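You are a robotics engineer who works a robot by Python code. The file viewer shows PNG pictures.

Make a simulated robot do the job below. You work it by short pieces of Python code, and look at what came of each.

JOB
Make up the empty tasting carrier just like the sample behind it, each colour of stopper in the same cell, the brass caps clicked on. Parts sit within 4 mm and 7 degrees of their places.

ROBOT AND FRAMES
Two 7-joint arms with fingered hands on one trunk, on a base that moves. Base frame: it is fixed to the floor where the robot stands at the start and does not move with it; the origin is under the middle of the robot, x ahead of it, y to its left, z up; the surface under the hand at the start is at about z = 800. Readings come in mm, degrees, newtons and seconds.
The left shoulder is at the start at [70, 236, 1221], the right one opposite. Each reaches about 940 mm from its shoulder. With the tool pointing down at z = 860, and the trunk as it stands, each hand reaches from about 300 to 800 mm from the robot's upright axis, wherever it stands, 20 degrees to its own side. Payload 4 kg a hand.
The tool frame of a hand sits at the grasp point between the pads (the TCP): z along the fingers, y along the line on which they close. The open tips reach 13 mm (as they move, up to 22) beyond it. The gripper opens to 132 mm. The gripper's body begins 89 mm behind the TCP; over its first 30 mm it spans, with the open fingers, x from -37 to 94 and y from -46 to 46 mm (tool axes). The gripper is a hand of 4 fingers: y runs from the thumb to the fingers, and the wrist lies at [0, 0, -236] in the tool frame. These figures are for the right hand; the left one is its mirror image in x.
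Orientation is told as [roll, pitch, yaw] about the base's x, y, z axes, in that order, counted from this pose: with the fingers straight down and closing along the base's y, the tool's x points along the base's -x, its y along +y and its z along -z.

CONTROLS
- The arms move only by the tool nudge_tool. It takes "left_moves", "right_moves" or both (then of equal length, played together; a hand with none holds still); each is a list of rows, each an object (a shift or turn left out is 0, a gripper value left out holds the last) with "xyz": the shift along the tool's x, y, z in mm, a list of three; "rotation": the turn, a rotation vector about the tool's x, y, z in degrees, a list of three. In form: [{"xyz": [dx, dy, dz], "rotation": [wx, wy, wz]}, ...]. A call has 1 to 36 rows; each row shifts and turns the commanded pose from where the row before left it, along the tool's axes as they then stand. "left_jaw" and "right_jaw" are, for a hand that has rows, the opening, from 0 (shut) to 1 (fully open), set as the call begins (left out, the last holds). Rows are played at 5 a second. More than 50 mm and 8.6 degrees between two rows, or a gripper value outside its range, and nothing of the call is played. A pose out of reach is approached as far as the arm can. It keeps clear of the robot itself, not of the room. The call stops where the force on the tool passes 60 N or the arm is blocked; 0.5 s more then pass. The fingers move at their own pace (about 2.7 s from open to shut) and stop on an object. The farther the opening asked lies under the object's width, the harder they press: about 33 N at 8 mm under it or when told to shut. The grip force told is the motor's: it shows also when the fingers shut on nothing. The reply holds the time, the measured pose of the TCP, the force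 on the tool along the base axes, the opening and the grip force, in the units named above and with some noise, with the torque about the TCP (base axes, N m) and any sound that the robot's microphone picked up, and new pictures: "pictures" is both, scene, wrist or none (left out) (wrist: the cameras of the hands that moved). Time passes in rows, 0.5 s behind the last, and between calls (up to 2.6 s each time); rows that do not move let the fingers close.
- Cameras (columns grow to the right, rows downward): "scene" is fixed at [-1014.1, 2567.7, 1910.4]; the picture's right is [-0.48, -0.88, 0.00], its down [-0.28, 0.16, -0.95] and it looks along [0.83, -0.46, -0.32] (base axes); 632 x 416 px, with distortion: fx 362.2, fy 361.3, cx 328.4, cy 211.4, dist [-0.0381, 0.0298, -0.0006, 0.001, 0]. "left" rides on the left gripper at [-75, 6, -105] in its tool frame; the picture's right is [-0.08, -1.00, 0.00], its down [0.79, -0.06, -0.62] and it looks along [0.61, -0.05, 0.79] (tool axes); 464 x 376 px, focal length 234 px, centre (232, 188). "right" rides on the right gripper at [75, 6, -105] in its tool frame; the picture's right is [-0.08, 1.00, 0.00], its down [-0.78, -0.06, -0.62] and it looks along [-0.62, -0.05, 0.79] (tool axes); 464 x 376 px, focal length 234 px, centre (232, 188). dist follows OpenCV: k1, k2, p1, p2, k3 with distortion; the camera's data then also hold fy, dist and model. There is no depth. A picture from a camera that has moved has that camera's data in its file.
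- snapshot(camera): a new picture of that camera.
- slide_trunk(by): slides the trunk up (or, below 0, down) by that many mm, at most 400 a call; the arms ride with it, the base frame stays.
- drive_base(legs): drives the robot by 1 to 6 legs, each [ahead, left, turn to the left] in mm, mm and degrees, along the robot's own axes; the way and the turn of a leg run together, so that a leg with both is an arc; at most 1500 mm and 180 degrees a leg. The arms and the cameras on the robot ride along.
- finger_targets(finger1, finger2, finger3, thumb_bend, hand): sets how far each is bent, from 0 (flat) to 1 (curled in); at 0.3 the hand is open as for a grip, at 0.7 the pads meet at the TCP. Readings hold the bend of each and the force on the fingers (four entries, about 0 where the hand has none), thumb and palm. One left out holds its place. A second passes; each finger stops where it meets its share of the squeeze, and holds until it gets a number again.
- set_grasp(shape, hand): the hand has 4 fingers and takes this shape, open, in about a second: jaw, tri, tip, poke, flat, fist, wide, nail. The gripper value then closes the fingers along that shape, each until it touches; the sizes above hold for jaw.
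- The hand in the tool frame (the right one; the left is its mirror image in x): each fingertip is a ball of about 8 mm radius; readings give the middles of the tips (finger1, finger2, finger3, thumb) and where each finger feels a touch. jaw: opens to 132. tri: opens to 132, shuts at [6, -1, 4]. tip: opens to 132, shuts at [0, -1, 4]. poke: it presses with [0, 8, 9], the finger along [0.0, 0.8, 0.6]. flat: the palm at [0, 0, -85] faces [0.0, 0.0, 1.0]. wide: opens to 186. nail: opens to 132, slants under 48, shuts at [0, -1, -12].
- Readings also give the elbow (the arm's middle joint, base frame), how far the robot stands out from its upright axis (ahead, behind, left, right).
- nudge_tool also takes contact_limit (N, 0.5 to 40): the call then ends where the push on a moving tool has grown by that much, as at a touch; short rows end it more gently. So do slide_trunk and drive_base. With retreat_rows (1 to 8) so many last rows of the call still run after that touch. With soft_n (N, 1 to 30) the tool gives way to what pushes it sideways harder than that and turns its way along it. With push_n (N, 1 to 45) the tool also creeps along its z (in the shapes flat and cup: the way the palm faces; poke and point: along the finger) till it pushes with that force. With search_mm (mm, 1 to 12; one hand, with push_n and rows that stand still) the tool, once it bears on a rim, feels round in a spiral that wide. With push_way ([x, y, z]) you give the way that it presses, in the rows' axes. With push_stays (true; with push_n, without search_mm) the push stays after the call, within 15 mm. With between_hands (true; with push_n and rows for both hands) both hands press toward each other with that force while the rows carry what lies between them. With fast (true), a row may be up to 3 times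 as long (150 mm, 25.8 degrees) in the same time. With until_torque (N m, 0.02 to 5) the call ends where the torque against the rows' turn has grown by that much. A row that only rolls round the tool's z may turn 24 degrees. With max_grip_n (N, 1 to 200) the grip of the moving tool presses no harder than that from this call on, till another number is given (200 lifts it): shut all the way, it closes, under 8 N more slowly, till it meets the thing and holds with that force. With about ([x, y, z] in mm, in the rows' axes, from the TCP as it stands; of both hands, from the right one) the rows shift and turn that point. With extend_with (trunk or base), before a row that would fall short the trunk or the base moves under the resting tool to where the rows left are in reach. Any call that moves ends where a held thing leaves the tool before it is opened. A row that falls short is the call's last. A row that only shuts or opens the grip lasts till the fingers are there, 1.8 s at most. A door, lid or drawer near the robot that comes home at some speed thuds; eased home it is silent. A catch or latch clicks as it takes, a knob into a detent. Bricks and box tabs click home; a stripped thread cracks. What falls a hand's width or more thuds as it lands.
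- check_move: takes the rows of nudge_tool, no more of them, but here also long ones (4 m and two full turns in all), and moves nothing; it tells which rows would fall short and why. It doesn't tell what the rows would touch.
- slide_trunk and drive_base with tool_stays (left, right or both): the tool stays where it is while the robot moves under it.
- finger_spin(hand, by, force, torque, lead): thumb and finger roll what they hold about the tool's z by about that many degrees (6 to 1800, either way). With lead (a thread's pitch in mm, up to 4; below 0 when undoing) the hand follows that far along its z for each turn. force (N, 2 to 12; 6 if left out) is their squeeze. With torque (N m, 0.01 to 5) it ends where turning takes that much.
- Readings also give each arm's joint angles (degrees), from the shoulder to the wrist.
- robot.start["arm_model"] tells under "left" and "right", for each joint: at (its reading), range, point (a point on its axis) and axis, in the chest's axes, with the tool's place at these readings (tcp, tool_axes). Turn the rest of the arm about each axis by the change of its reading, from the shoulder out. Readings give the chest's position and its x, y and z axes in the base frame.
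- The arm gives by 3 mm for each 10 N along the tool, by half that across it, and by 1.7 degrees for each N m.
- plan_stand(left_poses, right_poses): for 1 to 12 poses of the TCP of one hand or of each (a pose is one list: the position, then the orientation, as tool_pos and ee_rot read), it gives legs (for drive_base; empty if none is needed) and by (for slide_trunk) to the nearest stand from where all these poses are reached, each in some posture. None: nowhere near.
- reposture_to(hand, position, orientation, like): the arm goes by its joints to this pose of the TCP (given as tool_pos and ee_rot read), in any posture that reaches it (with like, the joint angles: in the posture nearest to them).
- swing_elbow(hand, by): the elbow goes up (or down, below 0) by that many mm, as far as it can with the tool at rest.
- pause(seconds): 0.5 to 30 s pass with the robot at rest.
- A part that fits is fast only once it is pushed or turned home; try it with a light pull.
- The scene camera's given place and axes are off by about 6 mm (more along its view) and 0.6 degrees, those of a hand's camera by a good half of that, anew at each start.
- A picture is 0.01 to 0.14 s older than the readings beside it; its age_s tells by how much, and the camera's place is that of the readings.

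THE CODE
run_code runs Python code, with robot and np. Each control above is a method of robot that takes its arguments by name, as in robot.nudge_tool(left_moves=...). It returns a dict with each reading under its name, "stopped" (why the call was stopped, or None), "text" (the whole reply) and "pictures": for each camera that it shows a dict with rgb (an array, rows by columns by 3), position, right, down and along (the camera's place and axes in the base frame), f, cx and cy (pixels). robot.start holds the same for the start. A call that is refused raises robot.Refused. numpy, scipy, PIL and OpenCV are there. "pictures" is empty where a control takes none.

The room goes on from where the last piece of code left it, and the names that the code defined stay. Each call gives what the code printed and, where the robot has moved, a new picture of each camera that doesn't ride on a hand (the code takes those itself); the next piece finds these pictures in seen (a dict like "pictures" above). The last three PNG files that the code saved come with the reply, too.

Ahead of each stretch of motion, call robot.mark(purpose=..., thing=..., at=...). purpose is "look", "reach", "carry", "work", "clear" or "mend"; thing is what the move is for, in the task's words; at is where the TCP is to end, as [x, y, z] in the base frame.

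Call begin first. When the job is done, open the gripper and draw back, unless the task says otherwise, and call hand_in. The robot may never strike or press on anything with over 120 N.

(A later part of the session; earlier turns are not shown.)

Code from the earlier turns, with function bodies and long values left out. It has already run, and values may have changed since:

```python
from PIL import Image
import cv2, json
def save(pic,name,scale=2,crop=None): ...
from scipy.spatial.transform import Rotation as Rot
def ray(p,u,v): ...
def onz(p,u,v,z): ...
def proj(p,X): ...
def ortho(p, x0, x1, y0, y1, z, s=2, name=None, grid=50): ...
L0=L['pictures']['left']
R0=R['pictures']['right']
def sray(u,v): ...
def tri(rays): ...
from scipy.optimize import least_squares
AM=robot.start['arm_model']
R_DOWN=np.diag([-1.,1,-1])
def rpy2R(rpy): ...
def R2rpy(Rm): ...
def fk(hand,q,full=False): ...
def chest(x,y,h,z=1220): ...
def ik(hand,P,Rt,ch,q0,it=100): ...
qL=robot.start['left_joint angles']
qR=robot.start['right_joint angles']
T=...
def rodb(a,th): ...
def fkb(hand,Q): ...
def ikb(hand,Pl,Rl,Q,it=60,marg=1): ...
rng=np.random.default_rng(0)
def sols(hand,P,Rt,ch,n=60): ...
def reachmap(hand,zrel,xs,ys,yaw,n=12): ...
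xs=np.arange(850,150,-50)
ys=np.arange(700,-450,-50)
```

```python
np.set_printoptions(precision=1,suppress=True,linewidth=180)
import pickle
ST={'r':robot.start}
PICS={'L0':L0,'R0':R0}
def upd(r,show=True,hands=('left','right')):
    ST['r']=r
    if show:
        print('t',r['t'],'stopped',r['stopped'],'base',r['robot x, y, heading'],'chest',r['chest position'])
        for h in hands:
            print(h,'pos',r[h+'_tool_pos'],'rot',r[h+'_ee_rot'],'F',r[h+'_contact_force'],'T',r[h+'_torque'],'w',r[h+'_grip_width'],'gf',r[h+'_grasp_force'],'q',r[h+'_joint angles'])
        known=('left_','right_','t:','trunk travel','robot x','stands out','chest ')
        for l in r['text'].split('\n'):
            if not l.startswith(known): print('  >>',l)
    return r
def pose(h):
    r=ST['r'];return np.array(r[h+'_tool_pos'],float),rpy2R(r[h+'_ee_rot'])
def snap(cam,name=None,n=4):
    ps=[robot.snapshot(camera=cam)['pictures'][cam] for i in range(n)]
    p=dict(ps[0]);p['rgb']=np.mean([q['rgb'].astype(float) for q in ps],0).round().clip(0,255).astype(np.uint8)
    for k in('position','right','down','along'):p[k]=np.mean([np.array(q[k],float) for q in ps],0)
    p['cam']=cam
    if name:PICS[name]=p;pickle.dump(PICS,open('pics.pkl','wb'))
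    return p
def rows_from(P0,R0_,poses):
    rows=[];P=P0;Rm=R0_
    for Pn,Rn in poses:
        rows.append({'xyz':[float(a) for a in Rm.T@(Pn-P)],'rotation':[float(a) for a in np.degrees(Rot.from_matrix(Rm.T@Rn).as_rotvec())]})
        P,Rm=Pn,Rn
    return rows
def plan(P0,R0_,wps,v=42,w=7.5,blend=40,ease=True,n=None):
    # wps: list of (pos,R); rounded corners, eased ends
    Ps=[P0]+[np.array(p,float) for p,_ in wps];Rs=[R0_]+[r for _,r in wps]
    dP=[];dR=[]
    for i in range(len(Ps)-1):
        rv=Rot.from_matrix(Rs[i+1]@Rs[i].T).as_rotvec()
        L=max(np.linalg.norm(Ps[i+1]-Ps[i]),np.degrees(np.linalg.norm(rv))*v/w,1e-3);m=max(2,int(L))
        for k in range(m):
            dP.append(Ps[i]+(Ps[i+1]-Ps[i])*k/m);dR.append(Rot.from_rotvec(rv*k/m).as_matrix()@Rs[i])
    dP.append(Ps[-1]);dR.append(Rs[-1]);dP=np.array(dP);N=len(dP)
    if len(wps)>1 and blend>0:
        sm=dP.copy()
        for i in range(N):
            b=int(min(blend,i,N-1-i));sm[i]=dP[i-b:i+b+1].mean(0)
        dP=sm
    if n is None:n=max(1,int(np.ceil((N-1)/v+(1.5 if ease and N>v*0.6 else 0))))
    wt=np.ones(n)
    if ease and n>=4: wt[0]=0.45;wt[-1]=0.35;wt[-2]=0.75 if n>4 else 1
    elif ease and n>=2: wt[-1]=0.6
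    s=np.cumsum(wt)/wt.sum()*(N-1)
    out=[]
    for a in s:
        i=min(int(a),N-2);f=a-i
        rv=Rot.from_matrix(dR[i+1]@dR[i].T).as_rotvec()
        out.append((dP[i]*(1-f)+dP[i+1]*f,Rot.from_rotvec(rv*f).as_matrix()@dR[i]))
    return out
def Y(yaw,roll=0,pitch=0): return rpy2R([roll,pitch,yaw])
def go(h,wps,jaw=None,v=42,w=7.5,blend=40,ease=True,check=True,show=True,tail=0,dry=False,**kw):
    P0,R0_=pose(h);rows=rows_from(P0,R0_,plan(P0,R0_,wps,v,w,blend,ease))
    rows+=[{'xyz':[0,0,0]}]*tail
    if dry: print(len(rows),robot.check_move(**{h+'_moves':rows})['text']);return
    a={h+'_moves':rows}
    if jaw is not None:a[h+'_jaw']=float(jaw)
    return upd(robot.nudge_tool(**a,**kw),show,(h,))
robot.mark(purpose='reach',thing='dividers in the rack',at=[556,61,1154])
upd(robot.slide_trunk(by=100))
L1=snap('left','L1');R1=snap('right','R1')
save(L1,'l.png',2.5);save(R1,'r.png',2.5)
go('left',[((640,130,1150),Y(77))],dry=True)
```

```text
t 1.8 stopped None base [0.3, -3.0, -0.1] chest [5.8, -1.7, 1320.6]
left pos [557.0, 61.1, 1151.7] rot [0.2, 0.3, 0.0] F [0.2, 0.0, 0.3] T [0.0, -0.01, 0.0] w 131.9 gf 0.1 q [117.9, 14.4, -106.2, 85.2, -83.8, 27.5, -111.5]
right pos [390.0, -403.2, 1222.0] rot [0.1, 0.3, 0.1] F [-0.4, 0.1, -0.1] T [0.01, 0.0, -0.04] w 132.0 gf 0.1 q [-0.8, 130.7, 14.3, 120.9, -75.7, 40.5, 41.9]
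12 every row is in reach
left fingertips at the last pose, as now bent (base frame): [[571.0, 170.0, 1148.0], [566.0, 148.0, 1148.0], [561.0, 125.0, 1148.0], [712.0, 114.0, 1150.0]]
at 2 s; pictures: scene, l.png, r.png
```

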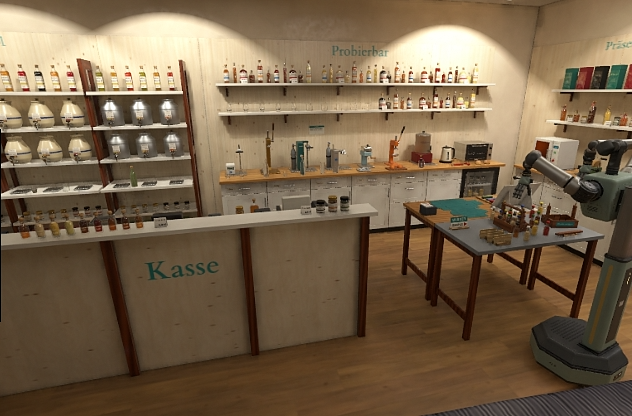

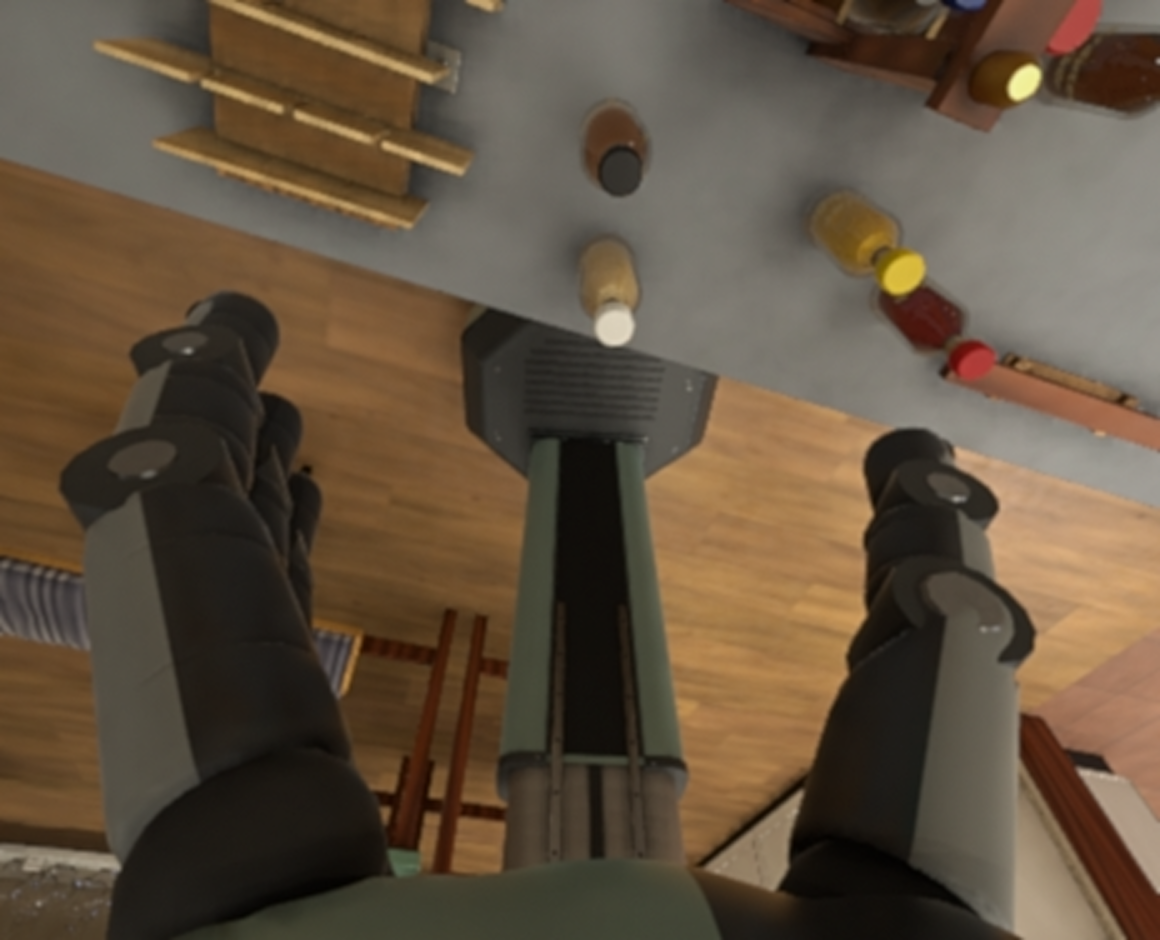

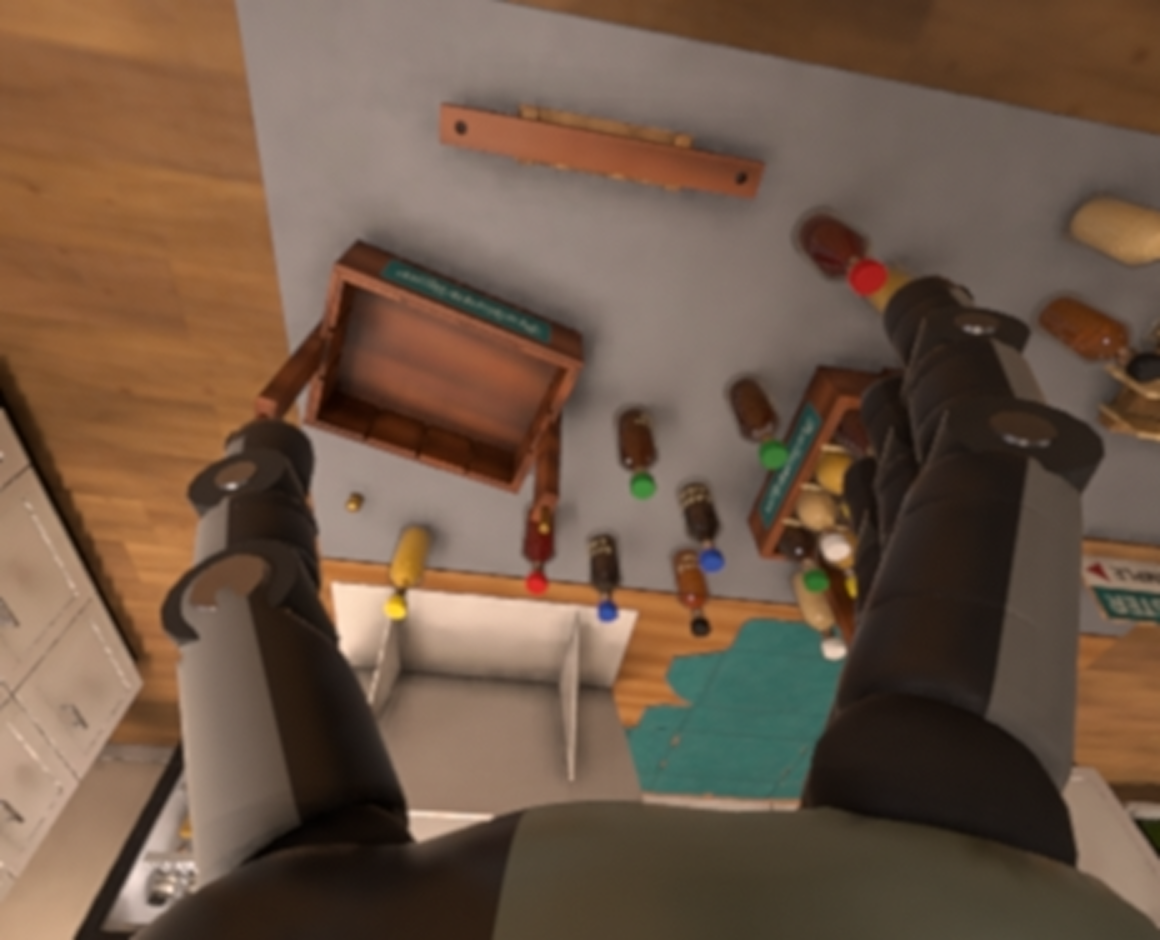

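```python
robot.mark(purpose='reach',thing='dividers in the rack',at=[670,130,1130])
go('left',[((670,130,1130),Y(77))])
L2=snap('left','L2');save(L2,'l.png',2.5);save(L2,'l2.png',6,(110,60,300,250))
```

```text
t 5.2 stopped None base [0.3, -3.0, -0.1] chest [3.6, -1.1, 1322.6]
left pos [669.2, 131.6, 1132.8] rot [-0.1, 0.0, 76.9] F [-0.3, -0.1, -0.4] T [0.02, -0.04, 0.03] w 131.9 gf 0.1 q [116.3, 6.4, -126.7, 56.1, -77.0, 39.8, -57.2]
  >> left joints allow a turn about the tool's z of: [130.0, -230.0]
at 5 s; pictures: scene, l.png, l2.png
```

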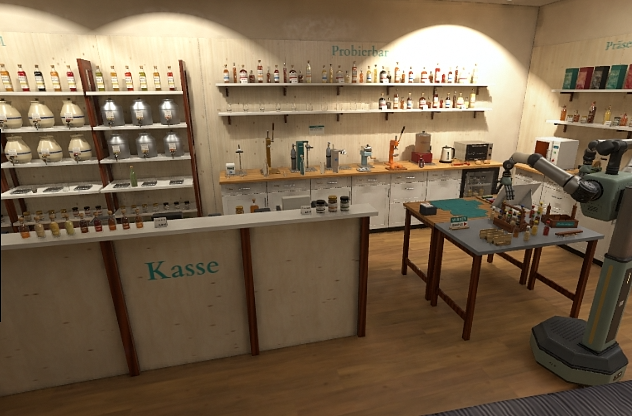

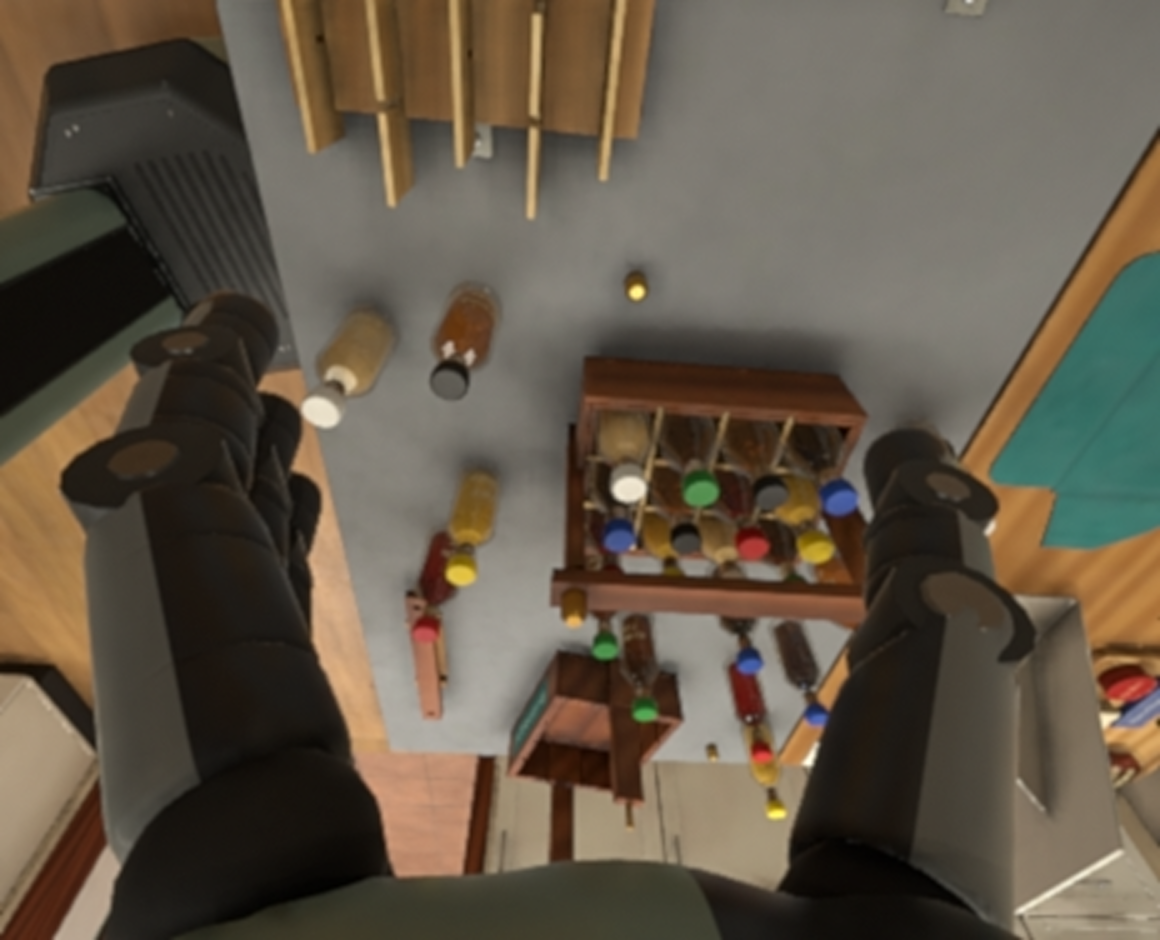

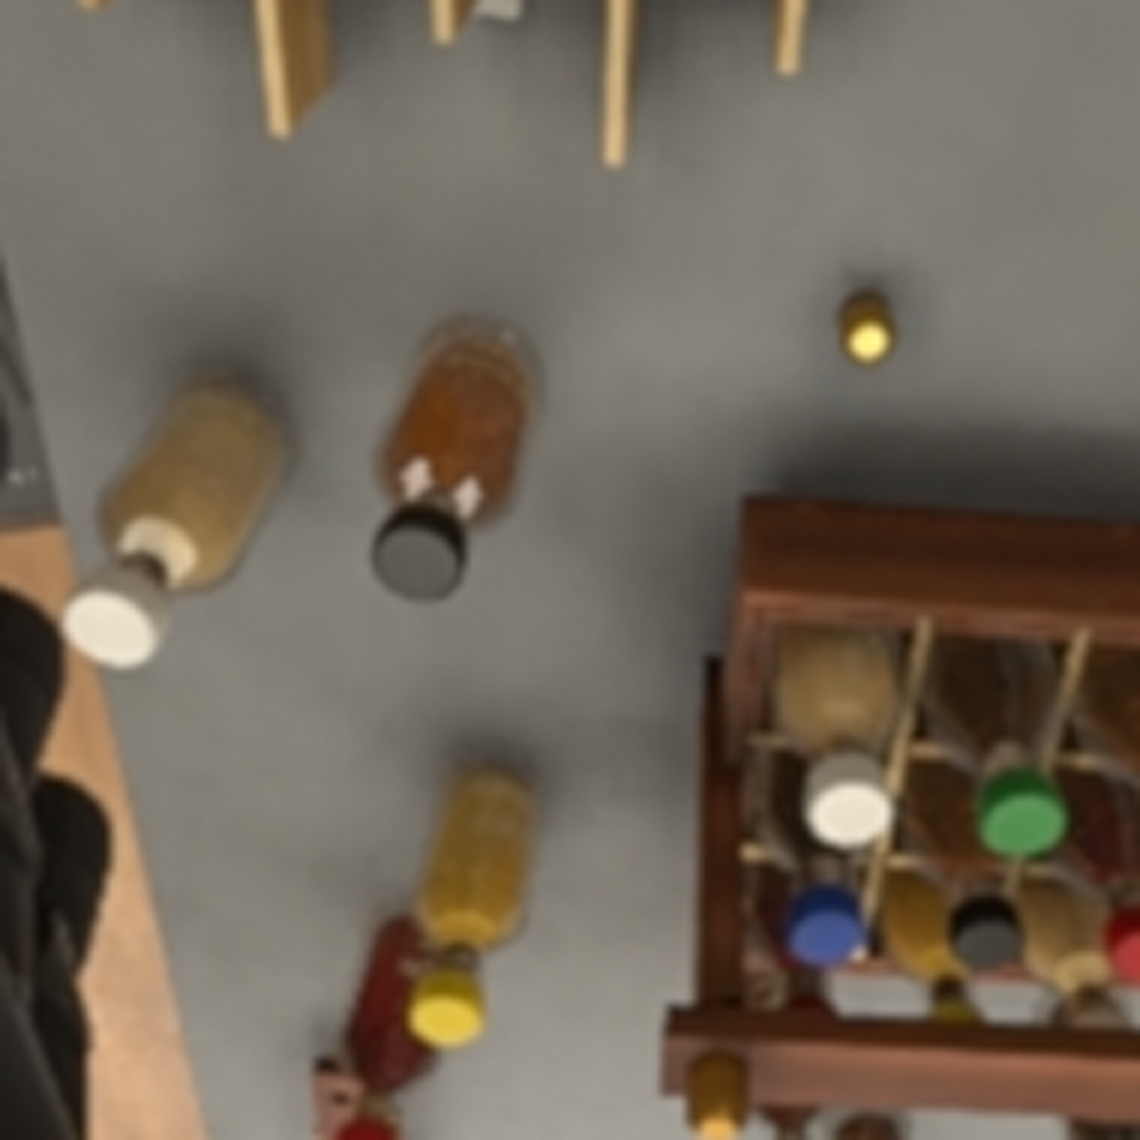

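```python
def zoom(p,box,s=None,name='z.png',step=10,pts=None,lines=None,gain=1.0,gamma=1.0,ret=False):
    x0,y0,x1,y1=box
    if s is None:s=min(1200/(x1-x0),1100/(y1-y0))
    M=np.array([[s,0,-x0*s],[0,s,-y0*s]],float)
    im=cv2.warpAffine(p['rgb'],M,(int((x1-x0)*s),int((y1-y0)*s)),flags=cv2.INTER_CUBIC)
    im=(255*np.clip(im/255.*gain,0,1)**gamma).astype(np.uint8)
    if step:
        for x in range(int(np.ceil(x0/step)*step),int(x1),step):
            c=int(round((x-x0)*s));cv2.line(im,(c,0),(c,8),(0,255,255),1)
            if (x//step)%(1 if s*step>45 else 2)==0:cv2.putText(im,str(x),(c-12,22),0,0.4,(0,255,255),1)
        for y in range(int(np.ceil(y0/step)*step),int(y1),step):
            r=int(round((y-y0)*s));cv2.line(im,(0,r),(8,r),(0,255,255),1);cv2.putText(im,str(y),(10,r+4),0,0.4,(0,255,255),1)
    f=lambda a:(int(round((a[0]-x0)*s*16)),int(round((a[1]-y0)*s*16)))
    if pts is not None:
        for a in pts: cv2.circle(im,f(a),40,(255,0,255),-1,cv2.LINE_AA,4)
    if lines is not None:
        for l in lines:
            for a,b in zip(l[:-1],l[1:]):
                if max(abs(np.r_[a,b]))<3000: cv2.line(im,f(a),f(b),(0,255,0),1,cv2.LINE_AA,4)
    if ret:return im
    Image.fromarray(im).save(name)
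zoom(L0,(0,0,200,130),6,'a.png');zoom(L1,(20,0,220,110),6,'b.png');zoom(L2,(100,0,280,130),6,'c.png')
```

```text
at 5 s; pictures: a.png, b.png, c.png
```

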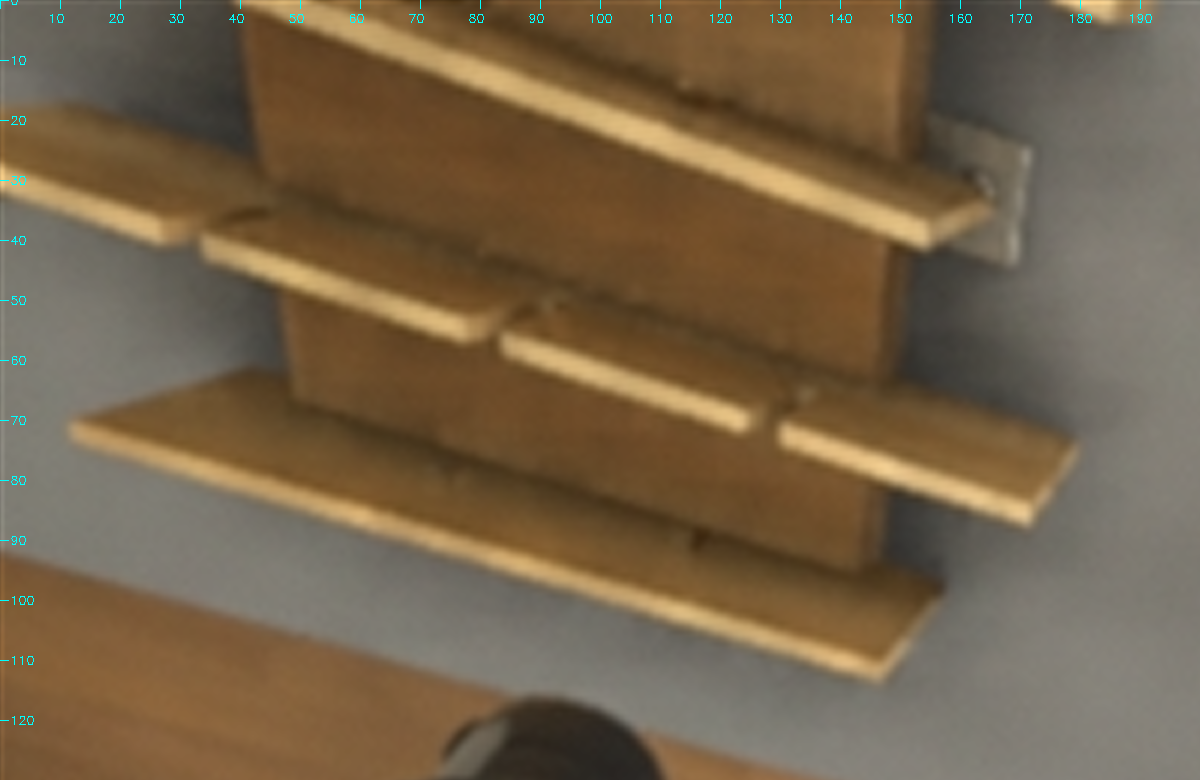

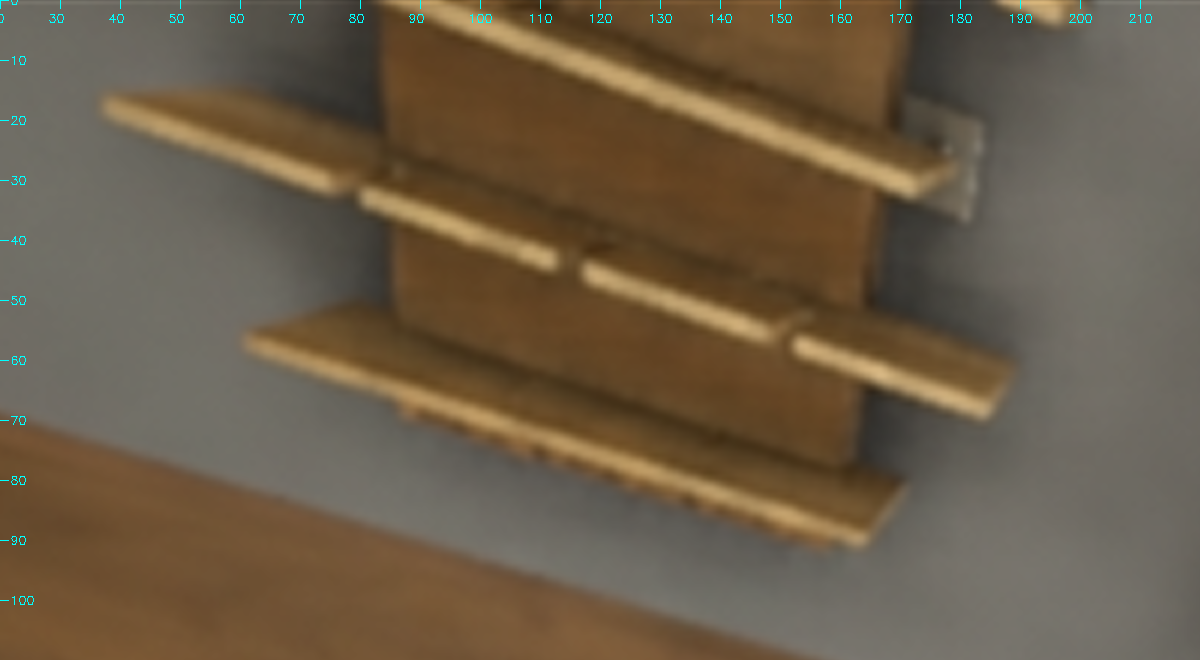

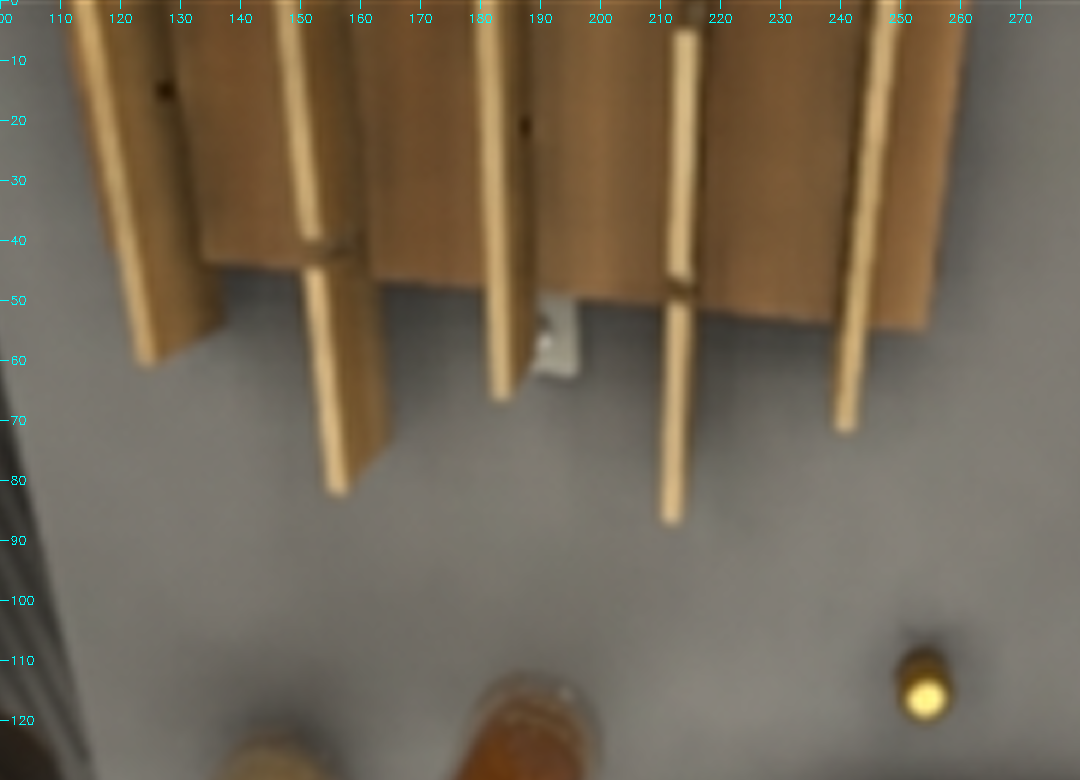

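```python
zoom(R0,(60,100,250,290),6,'a.png',gamma=0.8);zoom(R1,(90,80,270,260),6,'b.png',gamma=0.8);zoom(L2,(150,130,370,335),5,'c.png',gamma=0.8)
```

```text
at 5 s; pictures: a.png, b.png, c.png
```

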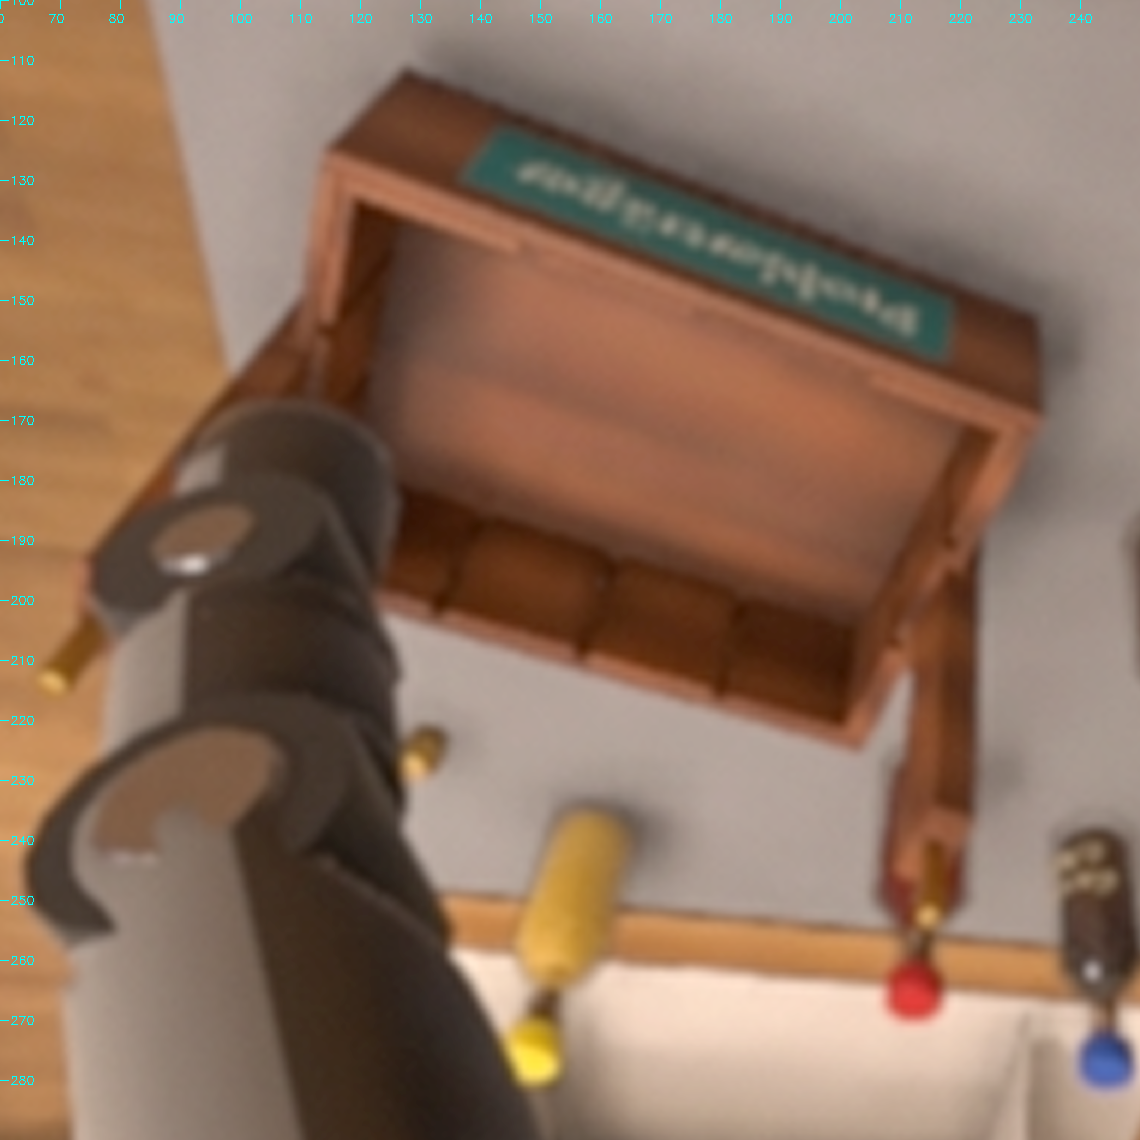

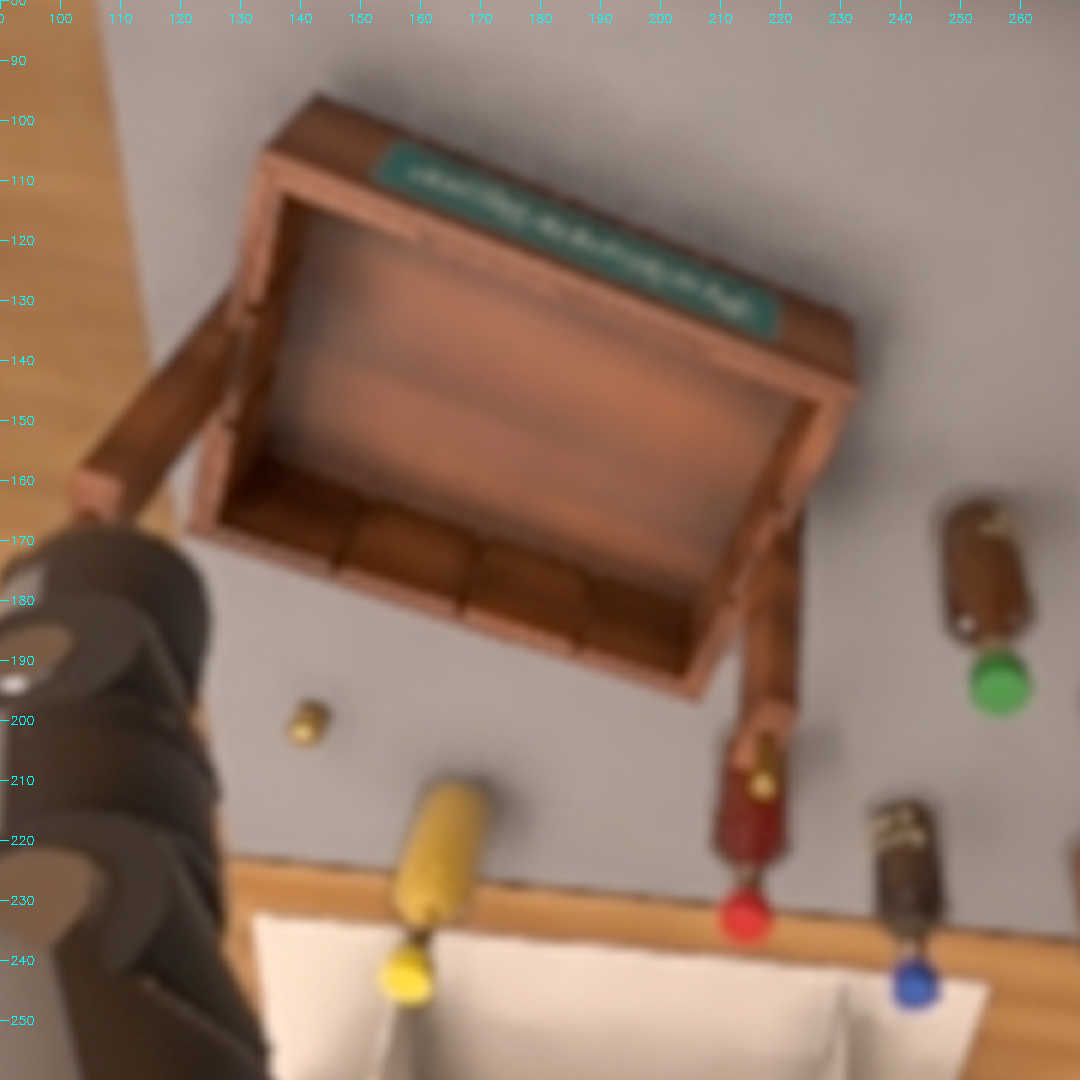

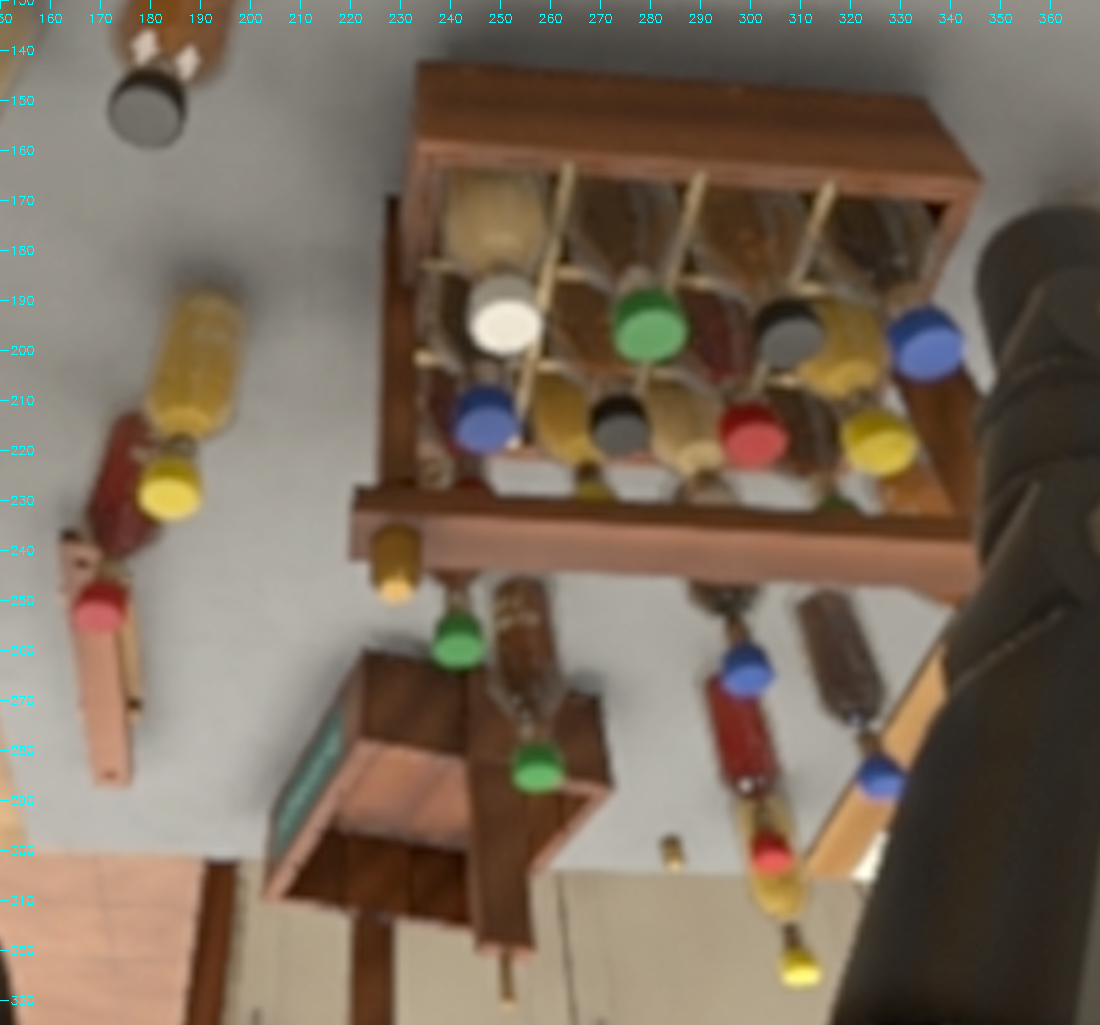

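```python
OBS={}
def ob(name,**kw):
    for k,v in kw.items(): OBS[(name,k)]=np.array(v,float)
def q25(u,v): return ((u+.5)/2.5-.5,(v+.5)/2.5-.5)
ob('D1a',L0=(146.7,111.7),L1=(163.3,89.7),L2=(124.8,60.8));ob('D1b',L0=(12,71.3),L1=(61,56.7))
ob('D2a',L0=(171.7,85.7),L1=(184.7,68.3),L2=(156.3,82.3));ob('D2b',L1=(37.5,17.3))
ob('D2s1',L0=(127.5,70.8),L1=(150.8,56.7),L2=(152.2,42.3));ob('D2s2',L0=(81,56),L1=(115,44.2));ob('D2s3',L0=(31,39.5),L1=(78.3,31.7))
ob('D3a',L0=(155,39.3),L1=(173,31),L2=(183.5,66.8));ob('D4a',L2=(212,87.2),L0=(185.5,2),L1=(196.5,2.5));ob('D4s1',L2=(213.2,47.8));ob('D4s2',L2=(214.7,2.5));ob('D5a',L2=(240.8,72))
ob('FRt',R0=(114.5,125),R1=(133.3,105),L2=(202.8,309.5));ob('FRb',R0=(128,111),R1=(143,95.3))
ob('FLt',R0=(234,169),R1=(233.3,144.3),L2=(217.5,277.5));ob('FLb',R0=(232.5,152.5),R1=(232,133.3),L2=(222.5,260))
ob('BLt',R0=(203,224.7),R1=(206.3,196.8),L2=(272.8,287.5));ob('BRt',R1=(121.3,168.7))
ob('pinL',R0=(214.7,252.3),R1=(217.2,210.6),L2=(251.5,330));ob('pinR',R0=(69,213.2))
ob('cap2',R0=(129.3,227),R1=(140.5,201.8),L2=(285,302.8));ob('cap1',L2=(254.3,116.5))
ob('y2',R0=(149,276.3),R1=(157.8,243.3),L2=(310,324.8));ob('r2',R0=(212.3,266),R1=(214.2,233.2),L2=(304.2,301.5))
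ob('b2',R0=(244.2,277.2),R1=(242.5,244.7),L2=(326,286.3));ob('g2',R1=(256.6,194.5),L2=(257.5,284.7),R0=q25(654,567))
ob('g1',R0=q25(808,533),R1=q25(773,455),L2=(241.3,260));ob('b1',R0=q25(733,642),R1=q25(712,561),L2=(299.3,265.3))
ob('k2',R0=q25(717,709),R1=q25(700,628));ob('w2',R1=q25(833,651))
ob('r1',L0=q25(1078,450),L1=q25(974,360),L2=(169.8,252.8),R1=q25(869,277));ob('y1',L0=q25(1000,348),L1=q25(902,272),L2=(184,229.3))
ob('k1',L0=q25(636,226),L1=q25(621,173),L2=(179.3,153));ob('w1',L0=q25(624,412),L1=q25(614,327),L2=(128.8,164.7))
ob('holeL',R0=q25(776,211),R1=q25(741,178),L2=(165.8,242.5));ob('holeR',R0=q25(437,152),R1=q25(461,128),L2=(172,285))
ob('Scap',L1=q25(1024,84),L2=(229,248.3),R0=q25(1103,604))
BOT=['w1','k1','y1','r1','g1','g2','b1','b2','k2','r2','y2','w2']
def zgroup(n):
    if n in BOT:return 'bot'
    if n[0]=='D':return 'div'
    if n in('FRt','FLt','BLt','BRt'):return 'rim'
    if n in('FRb','FLb','BLb','BRb'):return 'tab'
    if n[:3] in('pin','cap','hol'):return n[:3]
    return n
Z0={'bot':917,'div':865,'rim':860,'tab':800,'pin':1000,'cap':815,'hol':830}
MOUNT={'L':np.zeros(6),'R':np.zeros(6)};VOFF={}
def camof(name,m=None,vo=None):
    p=PICS[name];m=MOUNT[name[0]] if m is None else m
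    vo=VOFF.get(name,np.zeros(6)) if vo is None else vo
    Rc=np.array([p['right'],p['down'],p['along']],float).T
    if 'Rc' not in p:
        U,_,Vt=np.linalg.svd(Rc);p['Rc']=U@Vt
    Rc=p['Rc'];e=m+vo
    pos=np.array(p['position'],float)+Rc@e[:3];Rn=Rc@Rot.from_rotvec(np.radians(e[3:])).as_matrix()
    return {'position':pos,'right':Rn[:,0],'down':Rn[:,1],'along':Rn[:,2],'f':p['f'],'cx':p['cx']-.5,'cy':p['cy']-.5,'rgb':p['rgb']}
PT={}
def bundle(sv=(0.6,0.1),spx=0.4,verbose=True):
    names=sorted({k[0] for k in OBS});views=sorted({k[1] for k in OBS});groups=sorted({zgroup(n) for n in names})
    z0=np.array([Z0.get(g,900.) for g in groups],float);xy0=[]
    for n in names:
        v=[k[1] for k in OBS if k[0]==n][0];xy0.append(PT[n][:2] if n in PT else onz(camof(v),*OBS[(n,v)],Z0.get(zgroup(n),900.))[:2])
    x0=np.r_[MOUNT['L'],MOUNT['R'],np.zeros(6*len(views)),z0,np.ravel(xy0)]
    nv=len(views);ng=len(groups);gi=np.array([groups.index(zgroup(n)) for n in names])
    byv={v:([names.index(k[0]) for k in OBS if k[1]==v],np.array([OBS[k] for k in OBS if k[1]==v])) for v in views}
    def un(x):
        return {'L':x[:6],'R':x[6:12]},x[12:12+6*nv].reshape(-1,6),np.c_[x[12+6*nv+ng:].reshape(-1,2),x[12+6*nv:12+6*nv+ng][gi]]
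    def res(x):
        m,vo,P=un(x);r=[]
        for i,v in enumerate(views):
            r.append(((proj(camof(v,m[v[0]],vo[i]),P[byv[v][0]])-byv[v][1])/spx).ravel())
        r+= [m['L']/np.repeat([3,.35],3),m['R']/np.repeat([3,.35],3),(vo/np.repeat(sv,3)).ravel(),(x[12+6*nv:12+6*nv+ng]-z0)/50]
        return np.concatenate(r)
    s=least_squares(res,x0,loss='soft_l1',f_scale=2)
    m,vo,P=un(s.x);sd=np.sqrt(np.diag(np.linalg.inv(s.jac.T@s.jac)))
    MOUNT.update(m)
    for i,v in enumerate(views):VOFF[v]=vo[i]
    for n,p in zip(names,P):PT[n]=p
    for g,z in zip(groups,s.x[12+6*nv:]):Z0[g]=float(z)
    if verbose:
        print('mount',{k:np.round(v,2).tolist() for k,v in m.items()},'sd',np.round(sd[:12],2).tolist())
        print('z',{g:(round(Z0[g],1),round(a,1)) for g,a in zip(groups,sd[12+6*nv:])})
        print('voff',{v:np.round(VOFF[v],2).tolist() for v in views})
        e={k:np.linalg.norm(proj(camof(k[1]),PT[k[0]])-OBS[k]) for k in OBS};print('rms',np.sqrt(np.mean(np.square(list(e.values())))).round(2),[(k,round(v,1)) for k,v in e.items() if v>1])
bundle()
for n,p in PT.items():print(n,p)
d=lambda a,b:round(float(np.linalg.norm(PT[a]-PT[b])),1)
print('short',d('D1a','D1b'),'long',d('D2a','D2b'),'pitch',d('D2s1','D2s2'),d('D2s2','D2s3'),'box',d('FRt','FLt'),d('BRt','BLt'),d('FLt','BLt'),d('FRt','BRt'),'pins',d('pinL','pinR'),d('holeL','holeR'))
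```

```text
mount {'L': [-1.66, -6.17, -1.31, 0.02, 0.32, 0.17], 'R': [-0.71, 0.41, -1.71, -0.05, 0.24, 0.36]} sd [1.22, 2.06, 2.07, 0.14, 0.19, 0.19, 2.58, 2.35, 2.49, 0.19, 0.24, 0.2]
z {'Scap': (997.1, np.float64(2.9)), 'bot': (914.5, np.float64(3.0)), 'cap': (810.4, np.float64(3.9)), 'div': (853.4, np.float64(3.5)), 'hol': (821.8, np.float64(3.5)), 'pin': (989.4, np.float64(2.9)), 'rim': (858.3, np.float64(3.3)), 'tab': (797.1, np.float64(3.7))}
voff {'L0': [0.01, -0.18, -0.15, 0.04, 0.01, 0.01], 'L1': [0.04, 0.04, 0.12, -0.01, -0.04, 0.03], 'L2': [-0.11, -0.04, -0.02, -0.03, 0.05, -0.03], 'R0': [-0.16, 0.14, -0.27, -0.0, -0.03, 0.08], 'R1': [0.13, -0.13, 0.2, -0.0, 0.05, -0.05]}
rms 0.53 [(('FLt', 'L2'), np.float64(4.1))]
BLt [ 705.2 -492.3  858.3]
BRt [ 600.2 -680.7  858.3]
D1a [518.6 168.9 853.4]
D1b [555.  318.5 853.4]
D2a [553.4 133.7 853.4]
D2b [601.9 332.9 853.4]
D2s1 [565.8 184.2 853.4]
D2s2 [577.6 233.5 853.4]
D2s3 [589.5 282.4 853.4]
D3a [600.4 148.1 853.4]
D4a [635.2 113.9 853.4]
D4s1 [648.2 165.4 853.4]
D4s2 [659.9 214.2 853.4]
D5a [682.8 128.5 853.4]
FLb [ 559.6 -412.4  797.1]
FLt [ 558.5 -410.1  858.3]
FRb [ 454.8 -599.1  797.1]
FRt [ 455.9 -601.   858.3]
Scap [629.5 -97.  997.1]
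b1 [ 766.6 -295.3  914.5]
b2 [ 839.4 -406.7  914.5]
cap1 [698.7  40.1 810.4]
cap2 [ 748.  -697.   810.4]
g1 [ 634.6 -250.3  914.5]
g2 [ 661.9 -365.2  914.5]
holeL [ 428.  -274.5  821.8]
holeR [ 375.9 -488.2  821.8]
k1 [572.4  40.6 914.5]
k2 [ 876.8 -302.7  914.5]
pinL [ 633.5 -449.8  989.4]
pinR [ 526.6 -642.7  989.4]
r1 [ 480.8 -200.2  914.5]
r2 [ 785.4 -478.5  914.5]
w1 [486.3  33.9 914.5]
w2 [ 935.8 -142.7  914.5]
y1 [ 532.8 -130.2  914.5]
y2 [ 811.8 -636.8  914.5]
short 154.0 long 205.0 pitch 50.8 50.3 box 216.7 215.6 168.1 164.8 pins 220.5 219.9
at 5 s; pictures: none, as the robot has not moved
```

```python
def sz(u,v,z):
    o,d=sray(u,v);return o+d*(z-o[2])/d[2]
for nm,U,V,z in [('footFL',305,797,0),('footBL',176,662,0),('footBR',565,597,0),('legFRtop',810,405,775),('legFLtop',350,465,775),('cornerFL',350,450,798),('base1',562,820,30),('base2',575,880,30),('base3',745,968,30),('base4',860,990,30),('base5',935,955,30),('bt1',570,752,250),('bt2',660,705,250),('bt3',750,712,250),('bt4',600,826,250),('cab',690,420,0),('cab2',845,503,0)]:
    print(nm,sz(390+U/4,140+V/4,z))
c=camof('R1')
for U,V in[(237,0),(290,380),(500,0),(1160,133)]:print(onz(c,*q25(U,V),797))
for U,V in[(0,370),(145,690)]:print('cabinet',onz(c,*q25(U,V),0))
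c=camof('L2')
for U,V in[(390,752),(780,765),(220,0)]:print(onz(c,*q25(U,V),797))
print('leg',onz(c,*q25(485,760),770))
```

```text
footFL [552.2 443.2   0. ]
footBL [1034.2  324.6    0. ]
footBR [ 768.4 -735.6    0. ]
legFRtop [ 251.9 -493.1  775. ]
legFLtop [509.9 517.8 775. ]
cornerFL [520.8 509.3 798. ]
base1 [236.5  96.4  30. ]
base2 [123.9 229.6  30. ]
base3 [-142.9  177.4   30. ]
base4 [-259.3   60.4   30. ]
base5 [-279.7 -136.6   30. ]
bt1 [197.6 198.  250. ]
bt2 [201.7 -90.  250. ]
bt3 [ 105.1 -217.8  250. ]
bt4 [ 49.3 343.4 250. ]
cab [ 1239.6 -2112.3     0. ]
cab2 [  693.3 -1913.      0. ]
[ 288.3 -633.5  797. ]
[ 585.8 -712.6  797. ]
[ 303.4 -448.9  797. ]
[428.4  63.7 797. ]
cabinet [  901.3 -1896.8     0. ]
cabinet [ 2313.4 -2304.7     0. ]
[ 262.6 -628.8  797. ]
[ 856.5 -770.2  797. ]
[475.4 245.3 797. ]
leg [ 382.  -732.2  770. ]
at 5 s; pictures: none, as the robot has not moved
```

```python
SEED={'left':np.array([[118,14,-106,85,-70,27,-60],[125,32,-142,111,-51,16,-49],[110,-10,-140,70,-40,40,-30]],float),
      'right':np.array([[118,14,-106,85,-70,27,60],[125,32,-142,111,-51,16,49],[110,-10,-140,70,-40,40,90]],float),
      'right0':np.array([[0,130,14,121,-75,40,42],[-50,140,40,110,-50,15,50],[-30,140,10,100,-40,15,50]],float)}
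def reach(hand,pts,st,z=1320,seed=None,marg=3):
    c,Rc=chest(*st,z);Pl=(np.array(pts,float)-c)@Rc;S_=SEED[seed or hand]
    Q,e,_=ikb(hand,np.repeat(Pl,len(S_),0),Y(60 if hand=='left' else -40),np.tile(S_,(len(Pl),1)),50,marg)
    Q=Q.reshape(len(Pl),-1,7);e=e.reshape(len(Pl),-1)
    return ((e<1)&(Q[...,3]>25)).any(1)
CC=np.array([580,-546.]);ca=np.radians(61);eu=np.array([np.cos(ca),np.sin(ca)]);ev=np.array([np.sin(ca),-np.cos(ca)])
T={'D1':(537,244,850),'D5':(701,203,850),'D5h':(701,203,950),'D1h':(537,244,980)}
for nm,a,b in[('cFL',75,-50),('cFR',-75,-50),('cBL',75,50),('cBR',-75,50)]:
    T[nm]=(*(CC+a*eu+b*ev),915);T[nm+'h']=(*(CC+a*eu+b*ev),1060)
for b in BOT:T[b]=(*PT[b][:2],905)
T.update(cap1=(699,40,808),cap2=(748,-697,808),bar=(402,-381,820),pL=(633,-450,1020),pR=(527,-643,1020))
names=list(T);pts=[T[k] for k in names]
for st in [(150,-250,-13),(200,-250,-13),(230,-230,-13),(150,-250,-25),(200,-230,-25),(230,-200,-25),(150,-250,-40),(200,-230,-40),(240,-180,-40),(260,-200,-30)]:
    l=reach('left',pts,st);r=reach('right',pts,st);r0=reach('right',pts,st,seed='right0')
    print(st,'LEFT misses',[n for n,a in zip(names,l) if not a]);print('     right has',[n+('*' if b else '') for n,a,b in zip(names,r,r0) if a or b])
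```

```text
(150, -250, -13) LEFT misses ['cFR', 'cFRh', 'cBL', 'cBR', 'cBRh', 'w1', 'b2', 'k2', 'r2', 'y2', 'w2', 'cap2', 'pR']
     right has ['cFL', 'cFLh', 'cFR*', 'cFRh*', 'cBL', 'cBLh', 'cBR', 'cBRh*', 'r1', 'g1', 'g2', 'r2', 'cap2', 'bar', 'pL', 'pR*']
(200, -250, -13) LEFT misses ['cFR', 'cFRh', 'cBR', 'cBRh', 'w1', 'r2', 'y2', 'cap2', 'pR']
     right has ['cFL', 'cFLh', 'cFR*', 'cFRh*', 'cBL', 'cBLh', 'cBR*', 'cBRh*', 'r1', 'g1', 'g2', 'b1', 'b2', 'r2', 'y2', 'cap2', 'bar', 'pL', 'pR*']
(230, -230, -13) LEFT misses ['cFR', 'cFRh', 'cBL', 'cBR', 'cBRh', 'w1', 'y1', 'r2', 'y2', 'cap2', 'pR']
     right has ['cFL', 'cFLh*', 'cFR*', 'cBL', 'cBLh', 'cBR*', 'cBRh*', 'y1', 'r1', 'g1', 'g2', 'b1', 'b2', 'r2', 'y2', 'cap2', 'bar', 'pL', 'pR*']
(150, -250, -25) LEFT misses ['cBR', 'cBRh', 'w1', 'r1', 'y2', 'cap2', 'pR']
     right has ['cFL', 'cFLh', 'cFR', 'cFRh', 'cBL', 'cBLh', 'cBR', 'cBRh', 'g2', 'bar', 'pL', 'pR']
(200, -230, -25) LEFT misses ['cFR', 'cFRh', 'cBR', 'cBRh', 'w1', 'y1', 'r1', 'y2', 'cap2', 'pR']
     right has ['cFL', 'cFLh', 'cFR', 'cFRh*', 'cBL', 'cBLh', 'cBR', 'cBRh*', 'r1', 'g1', 'g2', 'r2', 'bar', 'pL', 'pR*']
(230, -200, -25) LEFT misses ['cFR', 'cFRh', 'cBR', 'cBRh', 'w1', 'k1', 'y1', 'r1', 'y2', 'cap2', 'pR']
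     right has ['cFL', 'cFLh', 'cFR*', 'cFRh*', 'cBL', 'cBLh', 'cBR', 'cBRh*', 'r1', 'g1', 'g2', 'b1', 'r2', 'cap2', 'bar', 'pL', 'pR*']
(150, -250, -40) LEFT misses ['w1', 'y1', 'r1', 'y2', 'cap2']
     right has ['cFL', 'cFLh', 'cFR', 'cFRh', 'cBL', 'cBLh', 'cBR', 'cBRh', 'bar', 'pL', 'pR']
(200, -230, -40) LEFT misses ['w1', 'k1', 'y1', 'r1', 'y2', 'cap2']
     right has ['cFL', 'cFLh', 'cFR', 'cFRh', 'cBL', 'cBLh', 'cBR', 'cBRh', 'bar', 'pL', 'pR']
(240, -180, -40) LEFT misses ['cBR', 'w1', 'k1', 'y1', 'r1', 'y2', 'cap2', 'pR']
     right has ['cFL', 'cFLh', 'cFR', 'cFRh', 'cBL', 'cBLh', 'cBR', 'cBRh', 'g2', 'bar', 'pL', 'pR']
(260, -200, -30) LEFT misses ['cFR', 'cFRh', 'cBR', 'cBRh', 'w1', 'k1', 'y1', 'r1', 'y2', 'cap2', 'pR']
     right has ['cFL', 'cFLh', 'cFR', 'cFRh*', 'cBL', 'cBLh', 'cBR', 'cBRh*', 'g1', 'g2', 'b1', 'r2', 'y2', 'cap2', 'bar', 'pL', 'pR*']
at 5 s; pictures: none, as the robot has not moved
```

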